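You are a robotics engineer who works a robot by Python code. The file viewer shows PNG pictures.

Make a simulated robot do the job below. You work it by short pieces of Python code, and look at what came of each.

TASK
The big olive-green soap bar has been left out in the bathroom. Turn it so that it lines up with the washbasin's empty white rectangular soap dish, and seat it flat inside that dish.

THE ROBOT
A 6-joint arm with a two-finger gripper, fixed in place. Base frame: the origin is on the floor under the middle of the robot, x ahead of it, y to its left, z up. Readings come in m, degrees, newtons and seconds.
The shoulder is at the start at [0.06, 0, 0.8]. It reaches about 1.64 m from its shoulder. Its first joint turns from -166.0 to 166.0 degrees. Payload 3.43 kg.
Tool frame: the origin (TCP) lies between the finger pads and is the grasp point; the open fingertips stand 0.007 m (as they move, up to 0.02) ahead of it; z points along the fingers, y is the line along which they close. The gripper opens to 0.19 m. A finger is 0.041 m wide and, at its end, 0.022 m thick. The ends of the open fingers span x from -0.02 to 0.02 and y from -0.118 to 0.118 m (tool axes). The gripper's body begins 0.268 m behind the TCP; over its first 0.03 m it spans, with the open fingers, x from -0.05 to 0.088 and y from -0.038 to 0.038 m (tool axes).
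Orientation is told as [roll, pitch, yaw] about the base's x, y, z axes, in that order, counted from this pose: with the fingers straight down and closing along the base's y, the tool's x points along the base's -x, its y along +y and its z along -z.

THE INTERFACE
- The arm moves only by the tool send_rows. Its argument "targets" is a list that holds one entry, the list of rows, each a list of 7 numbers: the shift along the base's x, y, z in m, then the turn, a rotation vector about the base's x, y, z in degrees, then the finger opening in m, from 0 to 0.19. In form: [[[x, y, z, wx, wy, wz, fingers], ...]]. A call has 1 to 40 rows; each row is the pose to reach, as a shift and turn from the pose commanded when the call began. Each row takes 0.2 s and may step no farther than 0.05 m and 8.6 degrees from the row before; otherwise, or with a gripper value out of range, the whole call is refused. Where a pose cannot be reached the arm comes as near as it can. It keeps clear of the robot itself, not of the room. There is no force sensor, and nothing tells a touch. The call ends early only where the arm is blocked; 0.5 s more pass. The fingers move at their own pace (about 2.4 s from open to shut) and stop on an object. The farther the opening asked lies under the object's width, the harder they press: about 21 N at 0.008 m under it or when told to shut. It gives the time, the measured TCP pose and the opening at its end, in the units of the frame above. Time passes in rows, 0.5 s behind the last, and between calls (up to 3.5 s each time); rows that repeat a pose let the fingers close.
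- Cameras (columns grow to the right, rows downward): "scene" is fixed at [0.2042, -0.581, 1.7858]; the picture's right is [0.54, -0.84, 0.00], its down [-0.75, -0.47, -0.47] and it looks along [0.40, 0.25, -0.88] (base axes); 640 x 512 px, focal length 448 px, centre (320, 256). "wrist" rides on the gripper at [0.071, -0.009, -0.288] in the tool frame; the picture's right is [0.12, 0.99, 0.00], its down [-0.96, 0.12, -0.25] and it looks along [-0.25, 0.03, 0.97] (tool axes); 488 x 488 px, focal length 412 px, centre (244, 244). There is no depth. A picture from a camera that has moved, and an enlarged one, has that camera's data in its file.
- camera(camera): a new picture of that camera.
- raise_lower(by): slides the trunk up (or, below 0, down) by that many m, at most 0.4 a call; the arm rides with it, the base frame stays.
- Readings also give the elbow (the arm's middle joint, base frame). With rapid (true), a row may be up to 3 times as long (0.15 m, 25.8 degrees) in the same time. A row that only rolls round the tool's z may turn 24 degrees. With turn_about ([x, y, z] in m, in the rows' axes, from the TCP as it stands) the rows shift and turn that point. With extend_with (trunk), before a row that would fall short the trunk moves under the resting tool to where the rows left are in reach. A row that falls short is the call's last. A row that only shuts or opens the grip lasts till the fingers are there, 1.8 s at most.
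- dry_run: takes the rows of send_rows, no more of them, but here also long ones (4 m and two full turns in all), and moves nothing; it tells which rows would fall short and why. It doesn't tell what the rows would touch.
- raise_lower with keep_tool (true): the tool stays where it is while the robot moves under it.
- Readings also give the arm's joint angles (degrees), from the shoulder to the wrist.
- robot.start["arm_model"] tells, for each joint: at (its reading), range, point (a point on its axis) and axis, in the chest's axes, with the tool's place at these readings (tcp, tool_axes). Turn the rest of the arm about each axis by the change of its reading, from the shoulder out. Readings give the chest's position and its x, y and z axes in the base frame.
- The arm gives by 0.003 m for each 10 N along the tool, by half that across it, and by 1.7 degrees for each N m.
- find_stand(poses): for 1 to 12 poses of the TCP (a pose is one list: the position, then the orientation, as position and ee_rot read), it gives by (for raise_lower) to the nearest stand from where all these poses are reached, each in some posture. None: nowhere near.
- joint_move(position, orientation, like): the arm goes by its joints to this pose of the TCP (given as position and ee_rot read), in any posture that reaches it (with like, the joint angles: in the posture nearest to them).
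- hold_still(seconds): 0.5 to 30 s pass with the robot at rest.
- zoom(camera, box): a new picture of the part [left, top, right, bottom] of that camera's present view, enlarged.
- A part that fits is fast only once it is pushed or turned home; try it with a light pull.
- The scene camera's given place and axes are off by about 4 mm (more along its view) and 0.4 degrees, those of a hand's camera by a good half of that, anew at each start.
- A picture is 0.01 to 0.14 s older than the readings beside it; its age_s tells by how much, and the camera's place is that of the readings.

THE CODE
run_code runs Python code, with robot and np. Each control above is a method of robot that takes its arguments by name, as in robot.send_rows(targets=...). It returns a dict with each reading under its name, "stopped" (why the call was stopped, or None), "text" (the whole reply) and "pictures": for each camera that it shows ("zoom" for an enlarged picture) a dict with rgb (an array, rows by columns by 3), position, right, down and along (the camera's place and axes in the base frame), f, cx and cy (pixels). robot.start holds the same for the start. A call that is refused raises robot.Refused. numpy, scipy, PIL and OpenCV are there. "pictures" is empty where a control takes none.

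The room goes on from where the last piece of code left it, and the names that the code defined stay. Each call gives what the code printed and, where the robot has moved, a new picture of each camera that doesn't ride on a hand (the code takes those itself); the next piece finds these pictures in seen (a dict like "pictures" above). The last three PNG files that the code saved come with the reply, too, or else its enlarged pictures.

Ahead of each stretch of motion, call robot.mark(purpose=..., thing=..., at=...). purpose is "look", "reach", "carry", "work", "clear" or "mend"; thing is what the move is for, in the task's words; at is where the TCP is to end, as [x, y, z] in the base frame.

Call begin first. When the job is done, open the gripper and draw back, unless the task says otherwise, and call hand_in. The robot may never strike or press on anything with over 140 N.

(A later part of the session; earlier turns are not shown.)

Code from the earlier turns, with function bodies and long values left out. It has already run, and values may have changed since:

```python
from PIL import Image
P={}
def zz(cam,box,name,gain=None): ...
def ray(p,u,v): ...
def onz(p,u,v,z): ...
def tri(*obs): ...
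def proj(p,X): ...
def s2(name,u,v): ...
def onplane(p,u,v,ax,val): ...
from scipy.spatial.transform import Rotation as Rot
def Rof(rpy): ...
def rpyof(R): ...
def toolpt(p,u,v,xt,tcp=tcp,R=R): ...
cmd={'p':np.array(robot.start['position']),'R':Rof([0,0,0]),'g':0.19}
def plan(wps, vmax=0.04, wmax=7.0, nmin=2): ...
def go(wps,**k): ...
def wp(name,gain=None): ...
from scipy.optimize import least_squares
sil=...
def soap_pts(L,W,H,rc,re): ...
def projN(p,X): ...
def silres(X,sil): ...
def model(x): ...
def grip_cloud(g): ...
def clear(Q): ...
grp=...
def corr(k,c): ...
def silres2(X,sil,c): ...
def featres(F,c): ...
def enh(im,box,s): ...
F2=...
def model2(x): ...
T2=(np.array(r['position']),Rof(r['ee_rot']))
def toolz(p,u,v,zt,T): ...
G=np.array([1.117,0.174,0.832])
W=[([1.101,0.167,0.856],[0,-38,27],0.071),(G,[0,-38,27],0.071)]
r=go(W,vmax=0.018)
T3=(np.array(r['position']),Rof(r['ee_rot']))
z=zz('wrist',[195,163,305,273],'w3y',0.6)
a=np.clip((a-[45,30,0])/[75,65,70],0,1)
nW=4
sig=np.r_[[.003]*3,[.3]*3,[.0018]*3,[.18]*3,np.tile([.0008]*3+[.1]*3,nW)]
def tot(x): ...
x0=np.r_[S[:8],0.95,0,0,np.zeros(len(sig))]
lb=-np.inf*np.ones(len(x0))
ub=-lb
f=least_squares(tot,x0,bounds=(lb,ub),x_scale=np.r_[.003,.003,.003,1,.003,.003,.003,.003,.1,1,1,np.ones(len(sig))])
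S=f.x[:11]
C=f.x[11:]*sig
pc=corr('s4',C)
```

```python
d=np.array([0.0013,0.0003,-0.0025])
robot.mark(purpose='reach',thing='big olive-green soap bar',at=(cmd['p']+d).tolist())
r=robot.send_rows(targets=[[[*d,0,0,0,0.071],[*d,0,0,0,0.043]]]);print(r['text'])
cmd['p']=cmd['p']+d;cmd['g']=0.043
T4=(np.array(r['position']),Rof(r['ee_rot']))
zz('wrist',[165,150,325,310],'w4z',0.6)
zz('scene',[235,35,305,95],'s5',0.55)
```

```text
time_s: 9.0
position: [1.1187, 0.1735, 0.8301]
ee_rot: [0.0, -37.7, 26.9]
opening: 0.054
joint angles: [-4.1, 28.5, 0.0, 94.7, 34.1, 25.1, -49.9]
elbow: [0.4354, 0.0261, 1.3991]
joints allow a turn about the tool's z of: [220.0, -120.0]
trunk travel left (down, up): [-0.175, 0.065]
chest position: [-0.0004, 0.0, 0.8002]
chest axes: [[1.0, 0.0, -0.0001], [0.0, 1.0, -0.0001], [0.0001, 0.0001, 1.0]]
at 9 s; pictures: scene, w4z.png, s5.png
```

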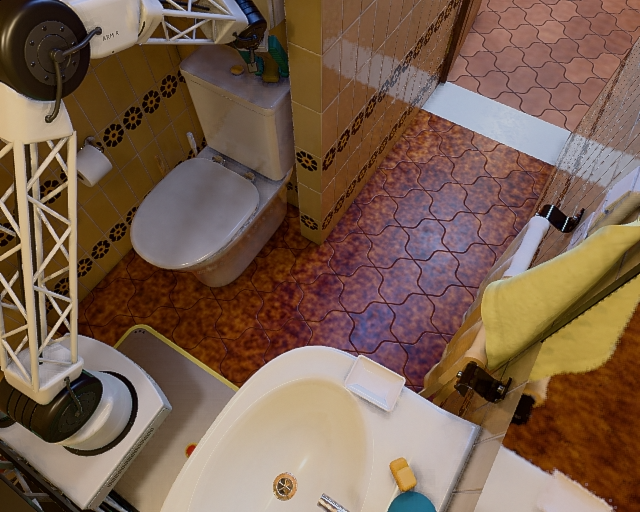

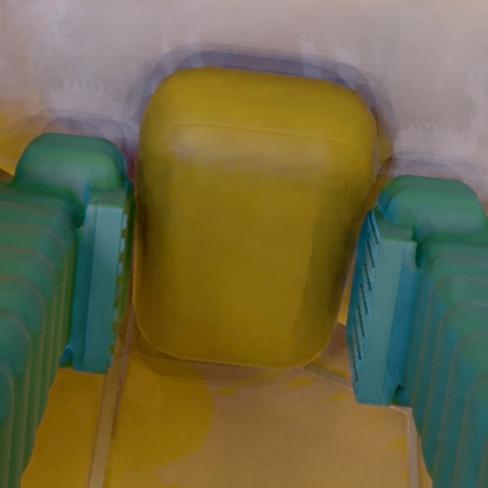

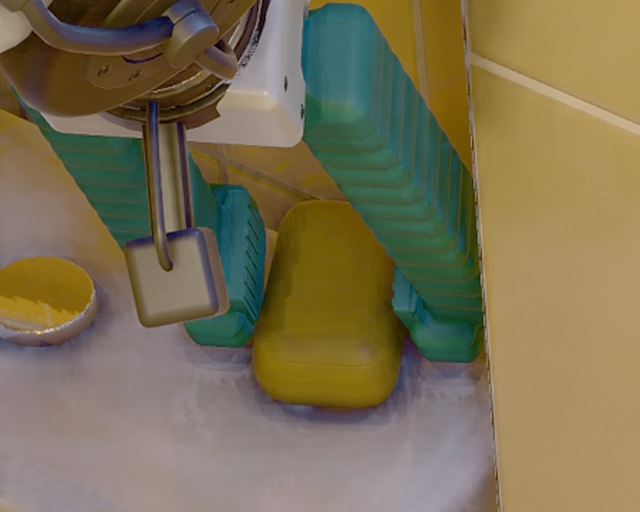

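```python
W=[([1.107,0.171,0.85],[0,-38,27],0.043),([1.04,0.168,0.895],[0,-38,26],0.043)]
rows,Q=plan(W,vmax=0.02);Q[:,6]=0.054;print(len(rows),clear(Q))
robot.mark(purpose='carry',thing='big olive-green soap bar',at=[1.04,0.168,0.895])
r=go(W,vmax=0.02)
T5=(np.array(r['position']),Rof(r['ee_rot']))
zz('wrist',[165,150,325,310],'w5z',0.6)
zz('scene',[215,25,305,97],'s6',0.55)
```

```text
7 {'part': 0.0183, 'cab': 0.0188, 'knob': 0.0814, 'wall': 0.012, 'lid': 0.0071, 'btn': 0.0343}
7 rows time_s: 11.2
position: [1.0414, 0.1689, 0.8961]
ee_rot: [-0.1, -38.0, 26.0]
opening: 0.054
joint angles: [-4.4, 20.2, 0.0, 100.9, 30.9, 26.0, -45.6]
elbow: [0.3466, 0.0229, 1.4452]
joints allow a turn about the tool's z of: [220.0, -120.0]
trunk travel left (down, up): [-0.175, 0.065]
chest position: [-0.0005, 0.0001, 0.8002]
chest axes: [[1.0, 0.0, 0.0], [0.0, 1.0, -0.0001], [0.0, 0.0001, 1.0]]
at 11 s; pictures: scene, w5z.png, s6.png
```

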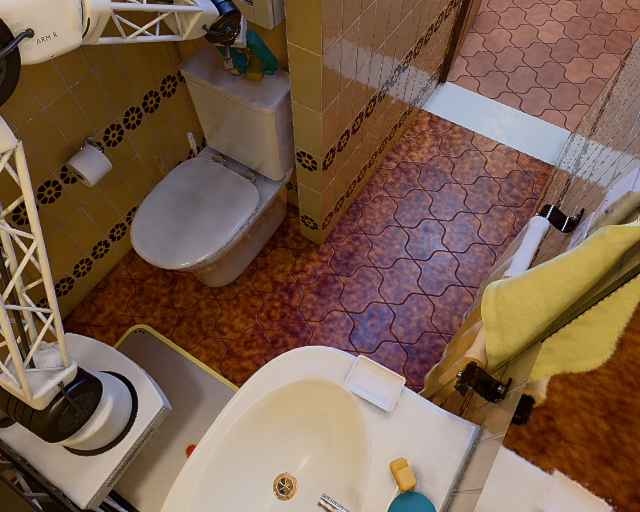

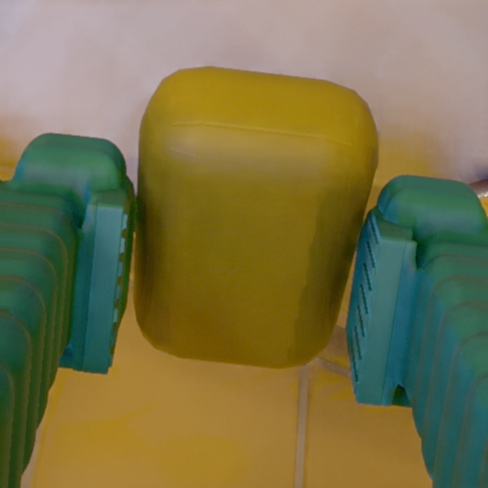

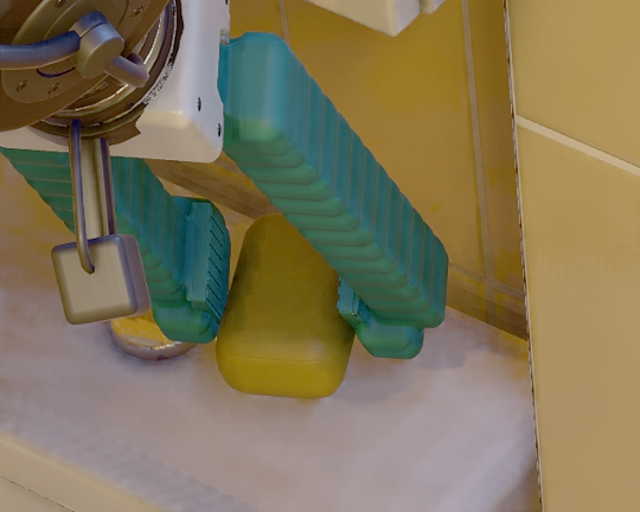

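```python
H=[0.452,-0.563,0.94]
W=[([0.90,0.12,0.95],[0,-38,12],0.043),([0.66,-0.24,0.99],[0,-38,-42],0.043),(H,[0,-38,-86.7],0.043)]
rows,Q=plan(W,vmax=0.04,wmax=6);Q[:,6]=0.054;print(len(rows),clear(Q))
dr=robot.dry_run(targets=[rows])['text'];print(dr)
if 'every row is in reach' in dr:
    robot.mark(purpose='carry',thing='big olive-green soap bar',at=H)
    r=go(W,vmax=0.04,wmax=6)
    T6=(np.array(r['position']),Rof(r['ee_rot']))
    wp('w6')
    zz('wrist',[165,150,325,310],'w6z',0.8)
    zz('scene',[320,310,440,420],'s7')
```

```text
31 {'part': 0.046, 'cab': 0.0407, 'knob': 0.0907, 'wall': 0.0913, 'lid': 0.0677, 'btn': 0.069}
would fall short: row 26, 27, 28, 29, 30, 31 (row 26: the arm would meet the robot's body; short by 0.025 m and 3.0 degrees; another posture of the arm reaches the last pose; with extend_with the robot looks for a place from which the rows are in reach)
at 11 s; pictures: scene
```

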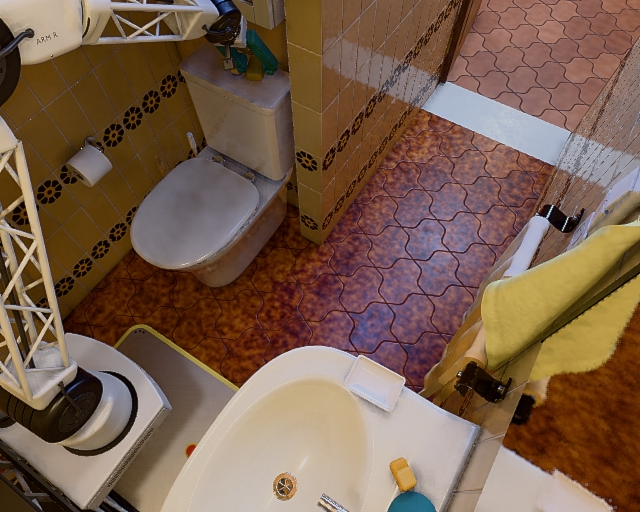

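```python
AM=robot.start['arm_model'];idx=[0,1,3,4,5,6]
def fk(q,chz=0.8002,full=False):
    Rt=np.eye(3);pt=np.zeros(3);pts=[]
    for i in idx:
        a=np.array(AM['axis'][i]);a/=np.linalg.norm(a);c=np.array(AM['point'][i])
        pts.append(Rt@c+pt+[0,0,chz])
        Ri=Rot.from_rotvec(a*np.radians(q[i]-AM['at'][i])).as_matrix()
        pt=pt+Rt@(c-Ri@c);Rt=Rt@Ri
    p=Rt@np.array(AM['tcp'])+pt+[-0.0005,0,chz];Rr=Rt@np.array(AM['tool_axes']).T
    return (p,Rr,pts) if full else (p,Rr)
def ik(p,Rr,q0,chz=0.8002):
    def e(x):
        q=np.zeros(7);q[idx]=x;a,b=fk(q,chz)
        return np.r_[(a-p)*100,Rot.from_matrix(b@Rr.T).as_rotvec()*30]
    f=least_squares(e,np.array(q0)[idx]);q=np.zeros(7);q[idx]=f.x;return q,f.cost
q=np.array(r['joint angles']);print(fk(q)[0]);qnow=q.copy()
for i,x in enumerate(Q):
    q,c=ik(x[:3],Rof(x[3:6]),q)
    if i%2==0 or i>22: print(i+1,x[:6].round(3),q.round(1),round(c,4),fk(q,full=True)[2][2].round(2))
def single(p,rpy,via=None):
    rows=[]
    for pp,rr in (via or [])+[(p,rpy)]:
        rows.append([*map(float,np.array(pp)-cmd['p']),*map(float,Rot.from_matrix(Rof(rr)@cmd['R'].T).as_rotvec(degrees=True)),0.043])
    return robot.dry_run(targets=[rows])['text']
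via=[([0.90,0.12,0.95],[0,-38,12]),([0.66,-0.24,0.99],[0,-38,-42])]
for p_ in ([0.452,-0.563,0.83],[0.452,-0.563,0.88],[0.452,-0.563,1.0]):
    print(p_,single(p_,[0,-38,-86.7],via))
print(robot.find_stand(poses=[[0.452,-0.563,0.83,0,-38,-86.7],[0.452,-0.563,0.94,0,-38,-86.7]])['text'])
```

```text
[1.0405 0.1692 0.8977]
1 [  1.037   0.167   0.896   0.    -38.     25.747] [ -4.3  20.    0.  101.3  30.9  26.  -45.5] 0.0 [0.35 0.02 1.45]
3 [  1.012   0.162   0.907   0.    -38.     23.692] [ -4.8  17.6   0.  103.8  28.4  24.8 -41.3] 0.0 [0.32 0.02 1.46]
5 [  0.964   0.149   0.928   0.    -38.     19.366] [ -5.5  12.8   0.  108.4  22.   23.1 -31.4] 0.0 [0.26 0.02 1.48]
7 [  0.903   0.122   0.949   0.    -38.     12.382] [ -6.4   6.9   0.  113.8   9.9  21.8 -13.9] 0.0 [0.19 0.01 1.5 ]
9 [  0.85    0.079   0.961   0.    -38.      3.806] [ -6.6   2.1   0.  118.2  -4.6  21.8   6.5] 0.0 [0.13 0.01 1.51]
11 [  0.805   0.019   0.972   0.    -38.     -5.831] [ -5.2  -2.    0.  121.4 -16.9  24.   24.2] 0.0 [0.08 0.   1.51]
13 [  0.763  -0.052   0.98    0.    -38.    -16.089] [ -2.3  -5.1   0.  123.5 -25.1  27.3  37.3] 0.0 [ 0.05 -0.    1.51]
15 [  0.723  -0.128   0.986   0.    -38.    -26.526] [  1.9  -7.2   0.  124.7 -30.3  30.6  46.6] 0.0 [0.02 0.   1.51]
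17 [  0.683  -0.202   0.99    0.    -38.    -36.702] [  6.8  -8.4   0.  125.5 -33.8  33.5  53.6] 0.0 [0.   0.01 1.51]
19 [  0.641  -0.27    0.989   0.    -38.    -46.266] [ 11.9  -9.1   0.  126.1 -36.4  35.9  59.2] 0.0 [-0.    0.01  1.51]
21 [  0.598  -0.336   0.985   0.    -38.    -55.586] [ 17.6  -9.    0.  126.5 -38.6  37.4  64. ] 0.0 [-0.    0.02  1.51]
23 [  0.555  -0.401   0.976   0.    -38.    -64.77 ] [ 23.8  -7.9   0.  126.6 -40.8  38.2  68.6] 0.0 [0.01 0.02 1.51]
24 [  0.534  -0.434   0.97    0.    -38.    -69.311] [ 26.9  -6.9   0.  126.5 -41.9  38.4  70.9] 0.0 [0.03 0.02 1.51]
25 [  0.513  -0.467   0.964   0.    -38.    -73.804] [ 30.1  -5.8   0.  126.2 -43.1  38.5  73.2] 0.0 [0.04 0.01 1.51]
26 [  0.494  -0.496   0.957   0.    -38.    -77.775] [ 32.9  -4.6   0.  125.8 -44.2  38.5  75.3] 0.0 [0.05 0.   1.51]
27 [  0.479  -0.52    0.951   0.    -38.    -81.004] [ 35.2  -3.5   0.  125.5 -45.   38.6  77. ] 0.0 [ 0.06 -0.    1.51]
28 [  0.467  -0.539   0.947   0.    -38.    -83.503] [ 37.   -2.5   0.  125.1 -45.7  38.6  78.4] 0.0 [ 0.07 -0.01  1.51]
29 [  0.459  -0.552   0.943   0.    -38.    -85.281] [ 38.2  -1.8   0.  124.8 -46.2  38.7  79.4] 0.0 [ 0.08 -0.02  1.51]
30 [  0.454  -0.56    0.941   0.    -38.    -86.346] [ 38.9  -1.3   0.  124.6 -46.5  38.7  80. ] 0.0 [ 0.08 -0.02  1.51]
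31 [  0.452  -0.563   0.94    0.    -38.    -86.7  ] [ 39.2  -1.2   0.  124.5 -46.6  38.7  80.2] 0.0 [ 0.09 -0.02  1.51]
[0.452, -0.563, 0.83] every row is in reach
[0.452, -0.563, 0.88] every row is in reach
[0.452, -0.563, 1.0] would fall short: row 3 (row 3: the arm would meet the robot's body; short by 0.111 m and 13.0 degrees; another posture of the arm reaches the last pose; with extend_with the robot looks for a place from which the rows are in reach)
by: 0.0
at 11 s; pictures: scene
```

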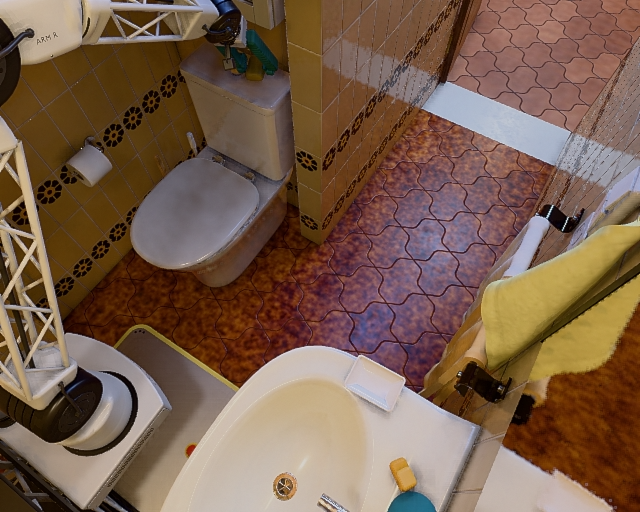

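```python
def camat(p,rpy):
    Rr=Rof(rpy);pw=P['w2'];Rt=Rr@T2[1].T
    return {'position':np.array(p)+Rt@(pw['position']-T2[0]),'right':Rt@pw['right'],'down':Rt@pw['down'],'along':Rt@pw['along'],'f':pw['f'],'cx':244,'cy':244}
dish=np.array([[0.487,-0.506,0.8],[0.494,-0.62,0.8],[0.412,-0.625,0.8],[0.406,-0.511,0.8]])
for H in ([0.452,-0.563,0.92],[0.452,-0.563,0.905],[0.452,-0.563,0.89],[0.46,-0.575,0.92]):
    W=[([0.90,0.12,0.945],[0,-38,12],0.043),([0.68,-0.25,0.945],[0,-38,-42],0.043),(H,[0,-38,-86.7],0.043)]
    rows,Q=plan(W,vmax=0.04,wmax=6)
    print(H,len(rows),robot.dry_run(targets=[rows])['text'],projN(camat(H,[0,-38,-86.7]),dish)[0].round(0).tolist())
```

```text
[0.452, -0.563, 0.92] 31 every row is in reach [[312.0, 87.0], [287.0, 189.0], [207.0, 180.0], [210.0, 74.0]]
[0.452, -0.563, 0.905] 31 every row is in reach [[312.0, 98.0], [287.0, 200.0], [205.0, 190.0], [208.0, 85.0]]
[0.452, -0.563, 0.89] 31 every row is in reach [[313.0, 109.0], [287.0, 211.0], [203.0, 201.0], [205.0, 96.0]]
[0.46, -0.575, 0.92] 31 every row is in reach [[306.0, 71.0], [282.0, 179.0], [200.0, 170.0], [201.0, 58.0]]
at 11 s; pictures: scene
```

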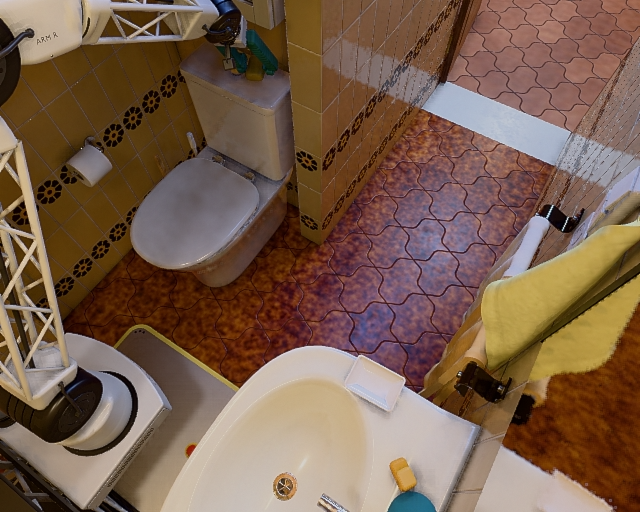

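```python
H=[0.452,-0.566,0.915]
W=[([0.90,0.12,0.94],[0,-38,12],0.043),([0.68,-0.25,0.94],[0,-38,-42],0.043),(H,[0,-38,-86.7],0.043)]
rows,Q=plan(W,vmax=0.04,wmax=6);Q[:,6]=0.054;print(len(rows),clear(Q))
dr=robot.dry_run(targets=[rows])['text'];print(dr)
if 'every row is in reach' in dr:
    robot.mark(purpose='carry',thing='big olive-green soap bar',at=H)
    r=go(W,vmax=0.04,wmax=6)
    T6=(np.array(r['position']),Rof(r['ee_rot']))
    wp('w6')
    zz('wrist',[165,150,325,310],'w6z',0.8)
    zz('scene',[320,310,440,420],'s7')
```

```text
31 {'part': 0.046, 'cab': 0.0409, 'knob': 0.0908, 'wall': 0.0914, 'lid': 0.0676, 'btn': 0.0689}
every row is in reach
31 rows time_s: 17.8
position: [0.4518, -0.5665, 0.9153]
ee_rot: [0.2, -38.3, -86.6]
opening: 0.054
joint angles: [39.5, -0.1, 0.0, 126.5, -49.7, 36.2, 83.7]
elbow: [0.0956, -0.0291, 1.5076]
joints allow a turn about the tool's z of: [90.0, -250.0]
trunk travel left (down, up): [-0.175, 0.065]
chest position: [-0.0005, 0.0, 0.8002]
chest axes: [[1.0, 0.0, 0.0], [0.0, 1.0, 0.0], [0.0, 0.0, 1.0]]
at 18 s; pictures: scene, w6.png, w6z.png, s7.png
```

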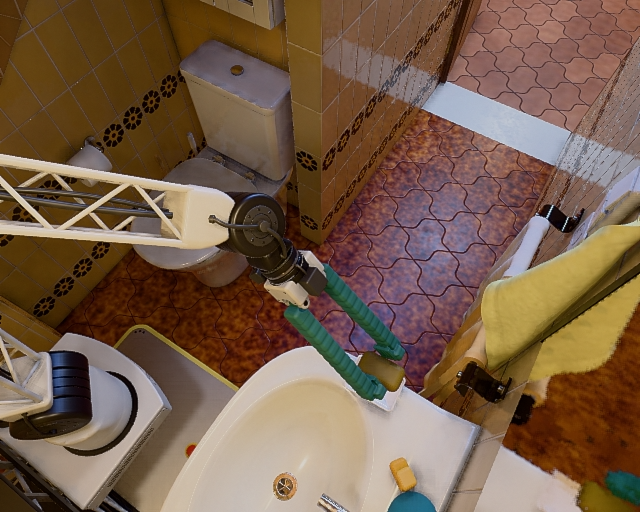

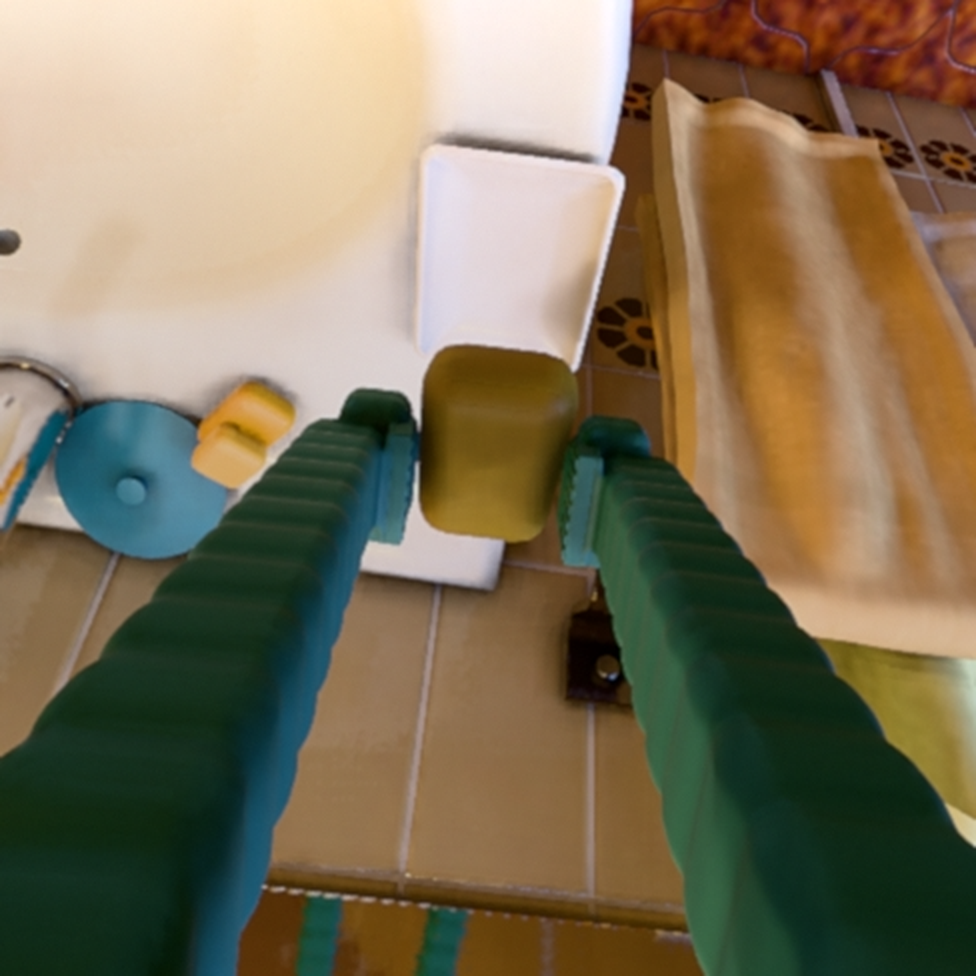

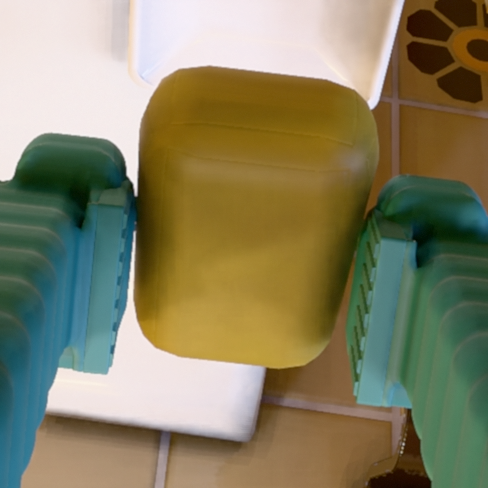

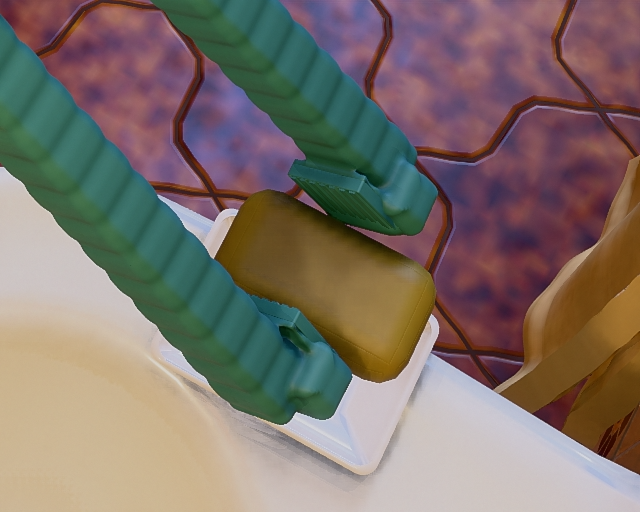

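```python
z=zz('wrist',[196,64,326,194],'w6d')
a=z['rgb'].astype(float);a=np.clip((a-150)/105,0,1)
Image.fromarray((a*255).astype(np.uint8)).resize((976,976),Image.BICUBIC).save('e1.png')
z=zz('scene',[345,335,420,410],'s8',0.8)
Image.open('s8.png').resize((1280,1024),Image.BICUBIC).save('e2.png')
Image.fromarray(P['d1']['rgb']).resize((1280,1024),Image.BICUBIC).save('e3.png')
```

```text
at 18 s; pictures: s8.png, e2.png, e3.png
```

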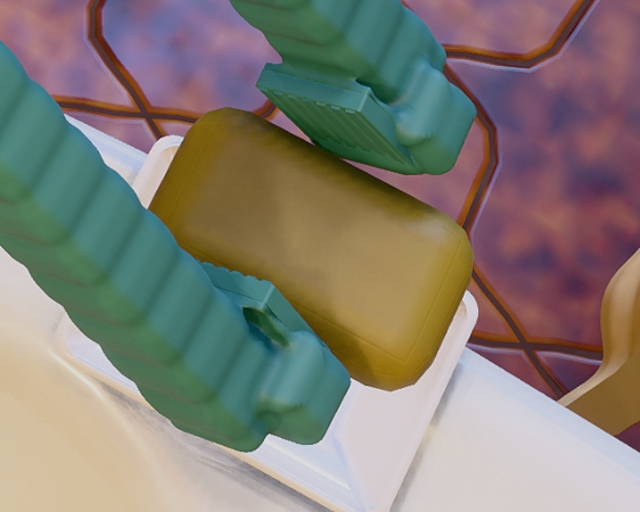

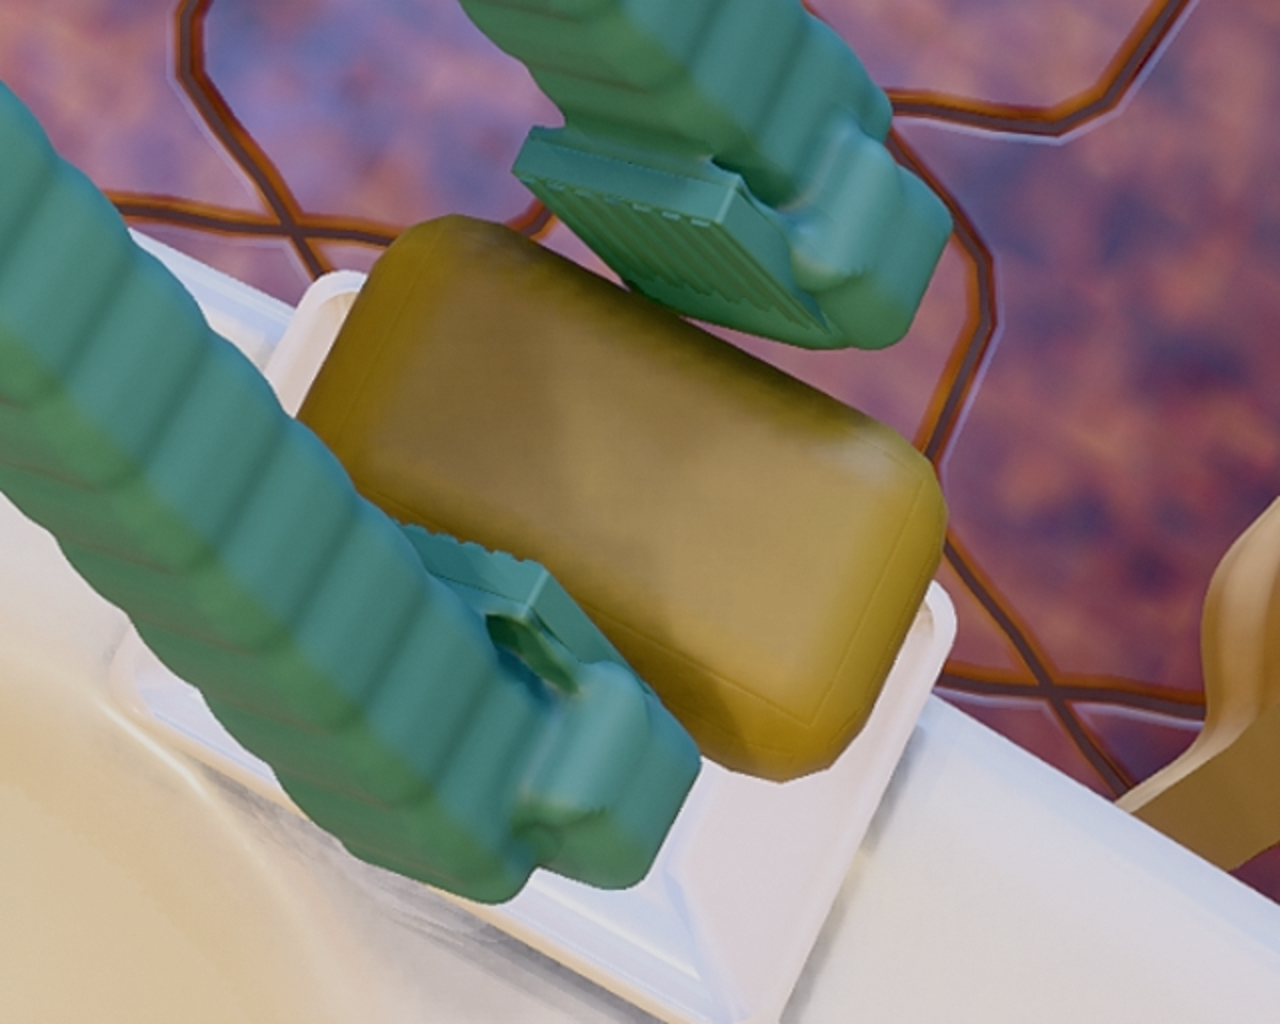

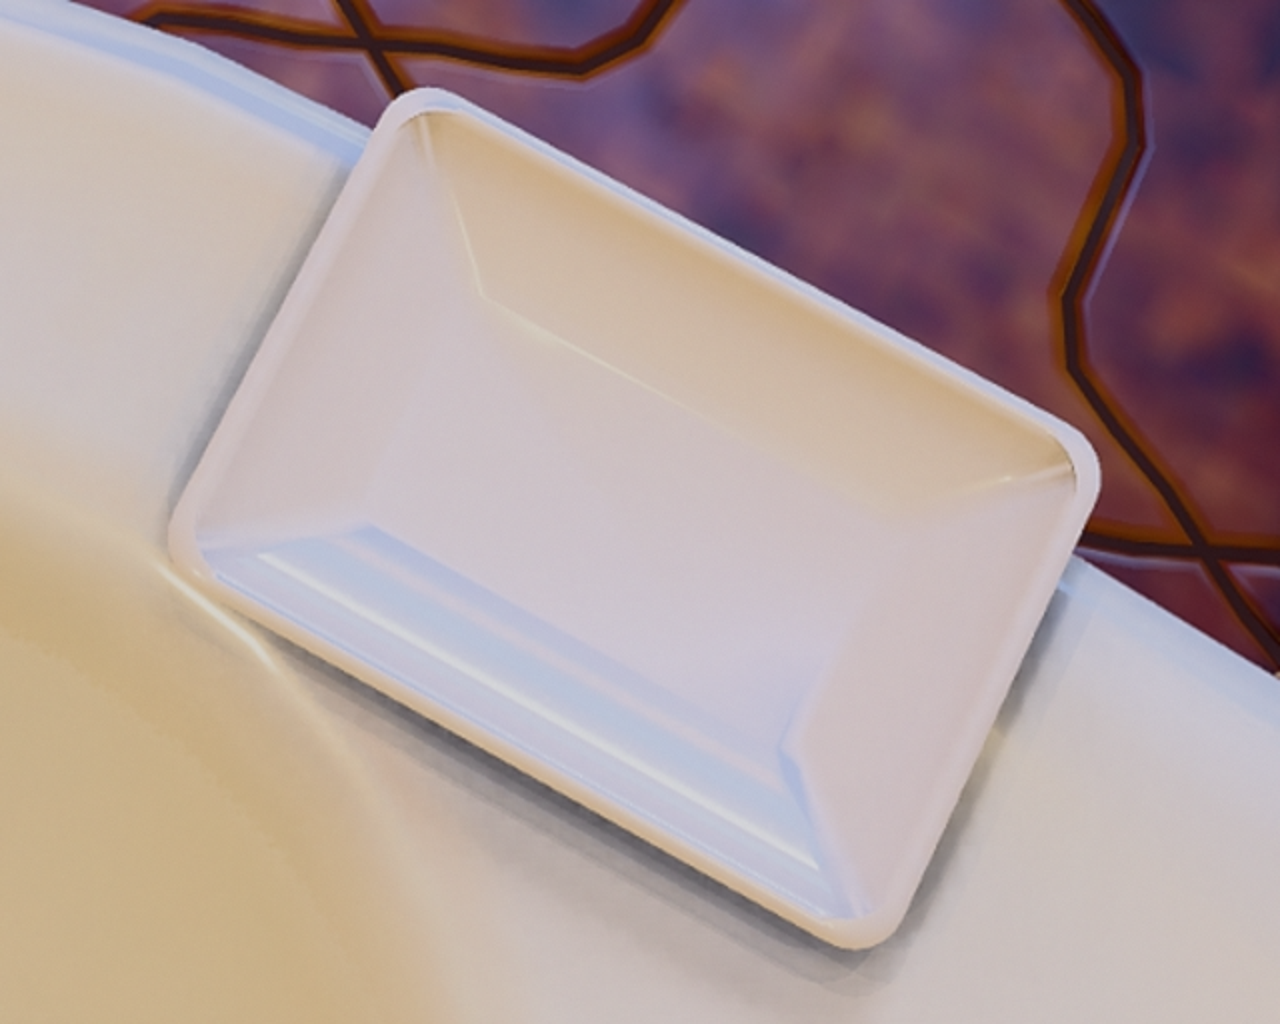

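View /workdir/runs/start0/e1.png

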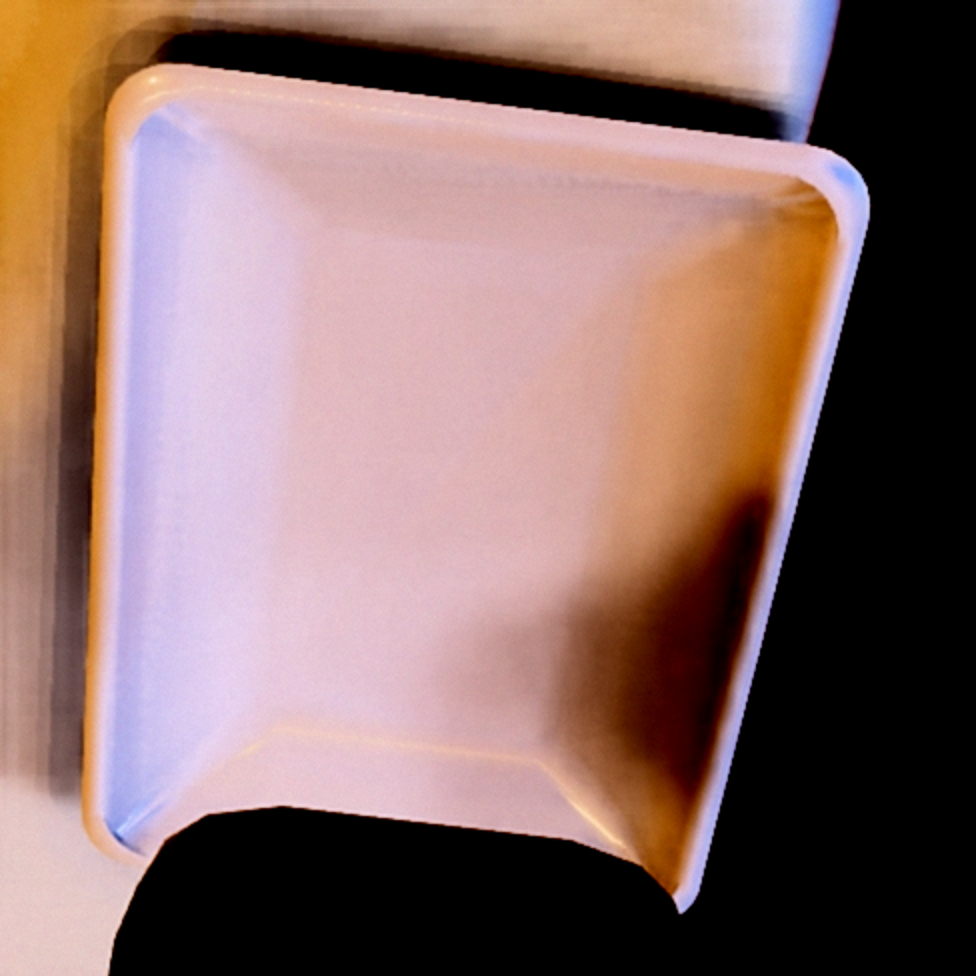

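View /workdir/runs/start0/w6d.png

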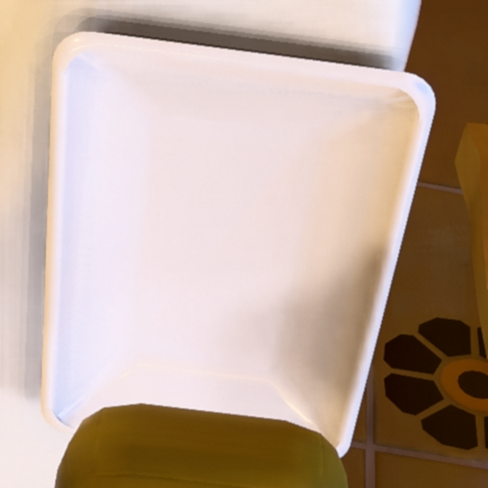

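```python
h=lambda L:[(u/2,v/2) for u,v in L]
grp.update({'w6d':4,'w6z':4,'w6':4,'s8':'S','s7':'S','d1':'S'})
dsil={'d1':h([(428,87),(398,96),(375,128),(300,272),(220,425),(175,512),(168,545),(182,575),(300,648),(560,797),(830,944),(865,949),(895,930),(960,800),(1040,630),(1096,505),(1100,470),(1082,432),(900,330),(700,222),(460,96)]),
'w6d':h([(175,64),(140,71),(113,97),(105,130),(98,370),(90,600),(83,810),(92,838),(115,856),(400,92),(620,120),(815,146),(850,165),(870,205),(830,365),(770,610),(700,885),(685,912)])}
ssil={'s8':h([(452,214),(410,228),(375,265),(300,412),(495,222),(530,240),(750,355),(885,425),(930,458),(946,510),(942,555),(870,715),(830,766),(780,783),(730,770)]),
'w6z':[(139,135),(148,105),(162,80),(180,69),(210,66),(270,73),(325,80),(354,91),(372,115),(378,150),(374,180),(345,290),(331,338),(318,356),(300,366),(275,368),(225,363),(180,358),(158,348),(143,333),(135,305),(135,260)]}
Ff=[[('d1',241,148.5),('w6d',325,129)],[('d1',450,262.5),('w6d',270,381)],[('d1',395,375),('w6d',137.5,365)],[('d1',184,262.5),('w6d',156,111)]]
Fx=[[('sg',247,300),('w6z',250,442)]]
def dishm(x): return soap_pts(x[4],x[5],0.004,x[6],0.002)@Rot.from_euler('z',x[3],degrees=True).as_matrix().T+x[:3]
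nW=5
sig=np.r_[[.003]*3,[.3]*3,[.0018]*3,[.18]*3,np.tile([.0008]*3+[.1]*3,nW)]
def tot(x):
    c=x[24:]*sig;s=x[:11];d=x[11:18];hs=s.copy();hs[:4]=x[18:22];hs[9:11]=x[22:24]
    return np.r_[silres2(model2(s),sil,c)/0.4,featres(F2,c)/0.8,silres2(dishm(d),dsil,c)/0.4,silres2(model2(hs),ssil,c)/0.4,x[24:],s[9:11]/1,x[22:24]/3]
x0=np.r_[S[:8],0.97,0,0, 0.45,-0.565,0.8,-86.7,0.114,0.081,0.007, 0.452,-0.566,0.90,-86.6,0,0, np.zeros(len(sig))]
lb=-np.inf*np.ones(len(x0));ub=-lb;lb[8]=0.3;ub[8]=1
f=least_squares(tot,x0,bounds=(lb,ub),x_scale=np.r_[.003,.003,.003,1,.003,.003,.003,.003,.1,1,1,.003,.003,.003,1,.003,.003,.003,.003,.003,.003,1,1,1,np.ones(len(sig))])
S2=f.x[:11];D=f.x[11:18];HS=f.x[18:24];C=f.x[24:]*sig
print('soap0',S2,'\ndish',D,'\nheld',HS,np.std(f.fun));print(C.reshape(-1,6))
cov=np.linalg.inv(f.jac.T@f.jac);print(np.sqrt(np.diag(cov))[11:24])
for i in range(3): print('rel sd',np.sqrt(cov[11+i,11+i]+cov[18+i,18+i]-2*cov[11+i,18+i]))
print(silres2(dishm(D),dsil,C).round(1))
for obs in Ff: print(tri(*[(corr(k,C),u,v) for k,u,v in obs]))
print('held rel TCP',HS[:3]-T6[0],T6[1].T@(HS[:3]-T6[0]),'at grasp',S2[:3]-T4[0])
```

```text
soap0 [ 1.1205  0.1722  0.8156 27.1297  0.0897  0.0533  0.0315  0.0138  0.9872 -0.015   0.8012] 
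dish [  0.4512  -0.5682   0.7948 -86.8433   0.1155   0.0827   0.0086] 
held [  0.4511  -0.5689   0.8983 -86.4903   0.5649  -0.7172] 0.48989635575281437
[[ 0.0012 -0.0028 -0.0029  0.053   0.0195 -0.1174]
 [-0.0007  0.001   0.0002  0.0573 -0.1929  0.0089]
 [-0.0001 -0.     -0.0001 -0.037   0.044   0.0319]
 [ 0.0001 -0.0001 -0.0003 -0.0312 -0.0049  0.0235]
 [ 0.0001 -0.0002  0.0002 -0.0088  0.0093 -0.0428]
 [ 0.      0.0004 -0.      0.0197  0.0063  0.0082]
 [-0.0001  0.0001  0.0004 -0.0487 -0.0329 -0.0368]]
[0.0014 0.0016 0.0027 0.1831 0.0005 0.0004 0.0004 0.0014 0.0016 0.0022 0.2513 0.8304 0.6439]
rel sd 0.00024641067365988706
rel sd 0.0002685254890336732
rel sd 0.000789409328821629
[ 0.2  0.3  0.1  0.   0.1 -0.   0.2 -0.1 -0.1  0.4 -0.1  0.1 -0.2  0.1  0.4  0.2 -0.1  0.   0.2  0.3  0.  -0.2  0.2  0.2  0.  -0.1 -0.1 -0.1 -0.3
 -0.6 -0.2 -0.2 -0.2 -0.1  0.1 -0.4 -0.1 -0.2 -0.1]
(array([ 0.4693, -0.5338,  0.7807]), [0.0, 0.0])
(array([ 0.4703, -0.6017,  0.7908]), [0.0002, 0.0002])
(array([ 0.4349, -0.6035,  0.7907]), [0.001, 0.001])
(array([ 0.4308, -0.5361,  0.7821]), [0.0003, 0.0003])
held rel TCP [-0.0007 -0.0024 -0.017 ] [ 0.0087 -0.0009  0.0148] at grasp [ 0.0018 -0.0013 -0.0145]
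at 18 s; pictures: none, as the robot has not moved
```

```python
Pz=[0.4521,-0.5653,0.8245]
W=[(Pz,[0,-37.6,-87.0],0.043)]
rows,Q=plan(W,vmax=0.016);print(robot.dry_run(targets=[rows])['text'])
robot.mark(purpose='carry',thing='big olive-green soap bar',at=Pz)
r=go(W,vmax=0.016)
T7=(np.array(r['position']),Rof(r['ee_rot']))
z=zz('wrist',[160,135,330,305],'w7z');Image.open('w7z.png').resize((976,976),Image.BICUBIC).save('e1.png')
z=zz('scene',[338,345,413,420],'s9');Image.open('s9.png').resize((1280,1024),Image.BICUBIC).save('e2.png')
```

```text
every row is in reach
8 rows time_s: 19.7
position: [0.4543, -0.5658, 0.826]
ee_rot: [0.3, -37.8, -87.2]
opening: 0.054
joint angles: [39.4, 5.1, 0.0, 132.6, -63.3, 30.2, 100.9]
elbow: [0.1468, -0.0696, 1.5013]
joints allow a turn about the tool's z of: [70.0, -270.0]
trunk travel left (down, up): [-0.175, 0.065]
chest position: [-0.0005, 0.0, 0.8002]
chest axes: [[1.0, 0.0, -0.0001], [0.0, 1.0, 0.0], [0.0001, 0.0, 1.0]]
at 20 s; pictures: scene, e1.png, s9.png, e2.png
```

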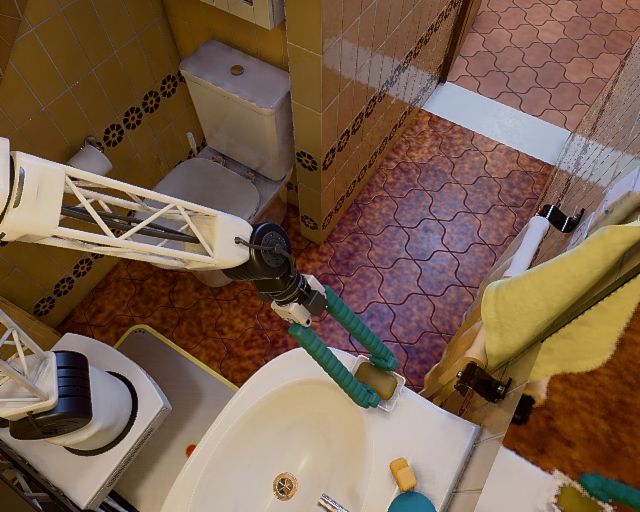

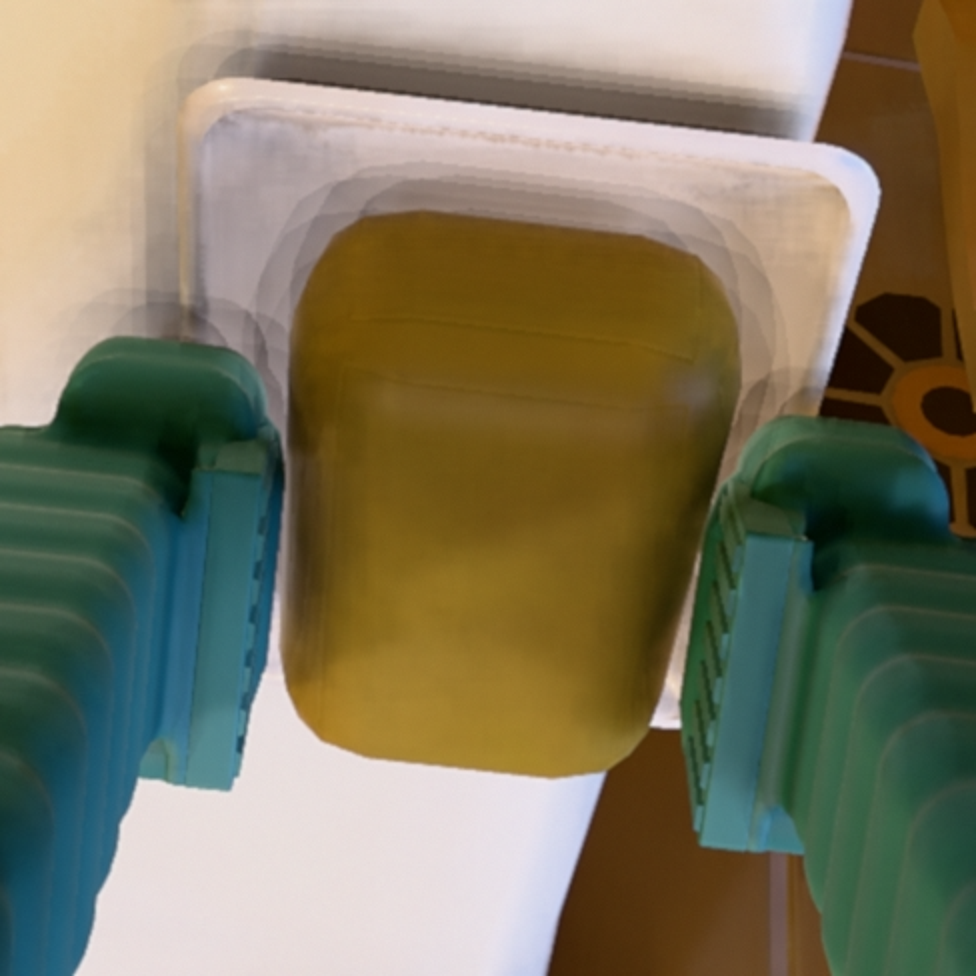

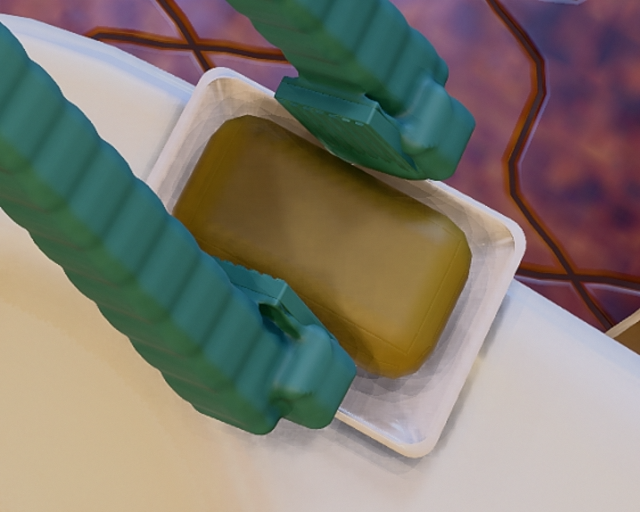

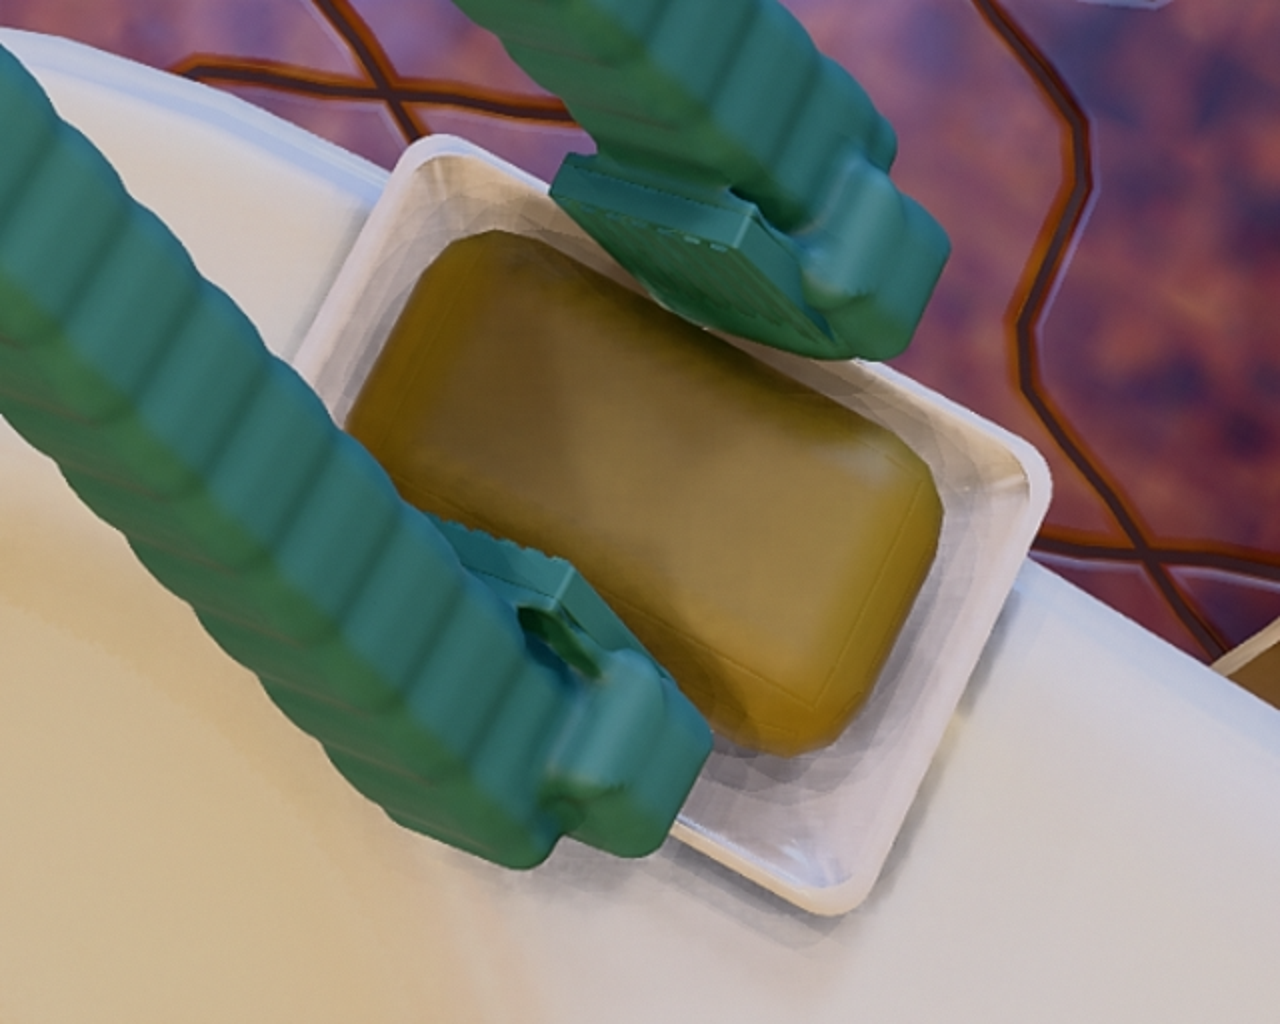

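```python
grp.update({'w7z':5,'s9':'S'})
dsil2=dict(dsil)
dsil2['s9']=h([(442,134),(412,146),(390,180),(300,355),(470,143),(540,183),(900,371),(1025,440),(1047,465),(1051,500),(960,700),(865,895),(835,915),(805,908),(700,848)])
dsil2['w7z']=h([(230,78),(200,86),(184,115),(182,250),(500,106),(820,142),(862,156),(880,190),(850,305),(820,410),(665,728)])
ssil7={'s9':h([(497,230),(455,242),(420,277),(345,425),(540,243),(750,358),(885,430),(928,462),(943,510),(939,550),(868,695),(830,742),(783,757),(740,746)]),
'w7z':h([(293,320),(318,262),(345,228),(375,215),(425,210),(530,222),(645,237),(697,257),(725,295),(740,350),(738,395),(680,620),(650,720),(630,752),(600,772),(555,777),(470,769),(365,757),(320,739),(296,710),(282,665),(285,540)])}
nW=6
sig=np.r_[[.003]*3,[.3]*3,[.0018]*3,[.18]*3,np.tile([.0008]*3+[.1]*3,nW)]
def tot(x):
    c=x[30:]*sig;s=x[:11];d=x[11:18];hs=s.copy();hs[:4]=x[18:22];hs[9:11]=x[22:24];h7=s.copy();h7[:4]=x[24:28];h7[9:11]=x[28:30]
    return np.r_[silres2(model2(s),sil,c)/0.4,featres(F2,c)/0.8,silres2(dishm(d),dsil2,c)/0.4,silres2(model2(hs),ssil,c)/0.4,silres2(model2(h7),ssil7,c)/0.4,x[30:],s[9:11]/1,x[22:24]/3,x[28:30]/3]
x0=np.r_[S2[:8],0.97,0,0,D,HS,0.452,-0.568,0.809,-87,0,0,np.zeros(len(sig))]
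lb=-np.inf*np.ones(len(x0));ub=-lb;lb[8]=0.3;ub[8]=1
f=least_squares(tot,x0,bounds=(lb,ub),x_scale=np.r_[.003,.003,.003,1,.003,.003,.003,.003,.1,1,1,.003,.003,.003,1,.003,.003,.003,.003,.003,.003,1,1,1,.003,.003,.003,1,1,1,np.ones(len(sig))])
S2=f.x[:11];D=f.x[11:18];HS=f.x[18:24];H7=f.x[24:30];C=f.x[30:]*sig
print('soap0',S2,'\ndish',D,'\nheld',HS,'\nnow',H7,np.std(f.fun));print(C.reshape(-1,6))
print(silres2(dishm(D),{k:dsil2[k] for k in ('s9','w7z')},C).round(1))
for obs in Ff: print(tri(*[(corr(k,C),u,v) for k,u,v in obs]))
print('soap-dish',H7[:4]-D[:4],'soap bottom',H7[2]-S2[6]/2,'rel TCP',H7[:3]-T7[0])
# pad corners of the +x finger, and tip outline
for n,a,b in [('pad top near',(550,192),(747,533)),('pad top far',(738,247),(701,846))]:
    X,e=tri((corr('s9',C),a[0]/2,a[1]/2),(corr('w7z',C),b[0]/2,b[1]/2));print(n,X,T7[1].T@(X-T7[0]),e)
```

```text
soap0 [ 1.1207  0.172   0.8166 27.1287  0.0895  0.0533  0.0316  0.0138  1.     -0.0263  0.588 ] 
dish [  0.4514  -0.568    0.7978 -86.8126   0.1149   0.0822   0.0082] 
held [  0.4514  -0.5686   0.9005 -86.4327   0.5658  -0.6235] 
now [  0.4522  -0.5675   0.8099 -86.9852   0.1339   0.0155] 0.5003077628950199
[[ 0.0018 -0.0028 -0.0036  0.0739 -0.0121 -0.1146]
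 [-0.001   0.0012  0.0002 -0.0155 -0.2026 -0.0128]
 [-0.0002  0.     -0.0001 -0.03    0.056   0.0367]
 [ 0.0001 -0.0001 -0.0003 -0.043   0.0039  0.0158]
 [ 0.0001 -0.0002  0.0003 -0.0089  0.007  -0.0442]
 [ 0.0001  0.0004  0.0001  0.0247 -0.0042  0.0058]
 [ 0.0003 -0.0001  0.0009 -0.1087 -0.065  -0.0104]
 [-0.0005  0.0002 -0.0006  0.026   0.0302 -0.0184]]
[ 0.1 -0.1 -0.1 -0.3 -0.1 -0.4  0.2 -0.1  0.   0.2  0.2 -0.4  0.1 -0.2 -0.4 -0.2  0.3 -0.2  0.1 -0.3 -0.2  0.2  0.1  0.   0.1 -0.1]
(array([ 0.4694, -0.5336,  0.7839]), [0.0, 0.0])
(array([ 0.4705, -0.6013,  0.7939]), [0.0002, 0.0002])
(array([ 0.4353, -0.6031,  0.7937]), [0.0011, 0.0011])
(array([ 0.4312, -0.536 ,  0.7852]), [0.0002, 0.0002])
soap-dish [ 0.0008  0.0005  0.0121 -0.1726] soap bottom 0.79413880527271 rel TCP [-0.0021 -0.0017 -0.0161]
pad top near [ 0.4784 -0.534   0.8358] [ 0.0182  0.0258 -0.0264] [0.0003, 0.0003]
pad top far [ 0.4797 -0.5635  0.859 ] [-0.0194  0.0256 -0.0266] [0.0001, 0.0001]
at 20 s; pictures: none, as the robot has not moved
```

```python
cmd['g']=0.075
E=[0.53,-0.43,0.94]
W=[([0.454,-0.552,0.865],[0,-37.6,-87.0],0.085),(E,[0,-37.6,-80],0.12)]
rows,Q=plan(W,vmax=0.03)
rows=[[0,0,0,0,0,0,0.06],[0,0,0,0,0,0,0.075]]+rows
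dr=robot.dry_run(targets=[rows])['text'];print(dr,len(rows))
if 'every row is in reach' in dr:
    robot.mark(purpose='clear',thing='big olive-green soap bar',at=E)
    r=robot.send_rows(targets=[rows]);print(r['text'])
    cmd['p']=Q[-1,:3].copy();cmd['R']=Rof(Q[-1,3:6]);cmd['g']=float(Q[-1,6])
    wp('w8')
    z=zz('scene',[341,349,409,417],'s10');Image.open('s10.png').resize((1280,1024),Image.BICUBIC).save('e2.png')
```

```text
every row is in reach 11
time_s: 23.8
position: [0.5296, -0.4291, 0.9405]
ee_rot: [-0.1, -37.9, -79.8]
opening: 0.1206
joint angles: [22.7, -3.3, 0.0, 126.4, -47.1, 44.9, 88.0]
elbow: [0.067, -0.0004, 1.5086]
joints allow a turn about the tool's z of: [80.0, -260.0]
trunk travel left (down, up): [-0.175, 0.065]
chest position: [-0.0005, 0.0, 0.8002]
chest axes: [[1.0, 0.0, 0.0], [0.0, 1.0, 0.0], [0.0, 0.0, 1.0]]
at 24 s; pictures: scene, w8.png, s10.png, e2.png
```

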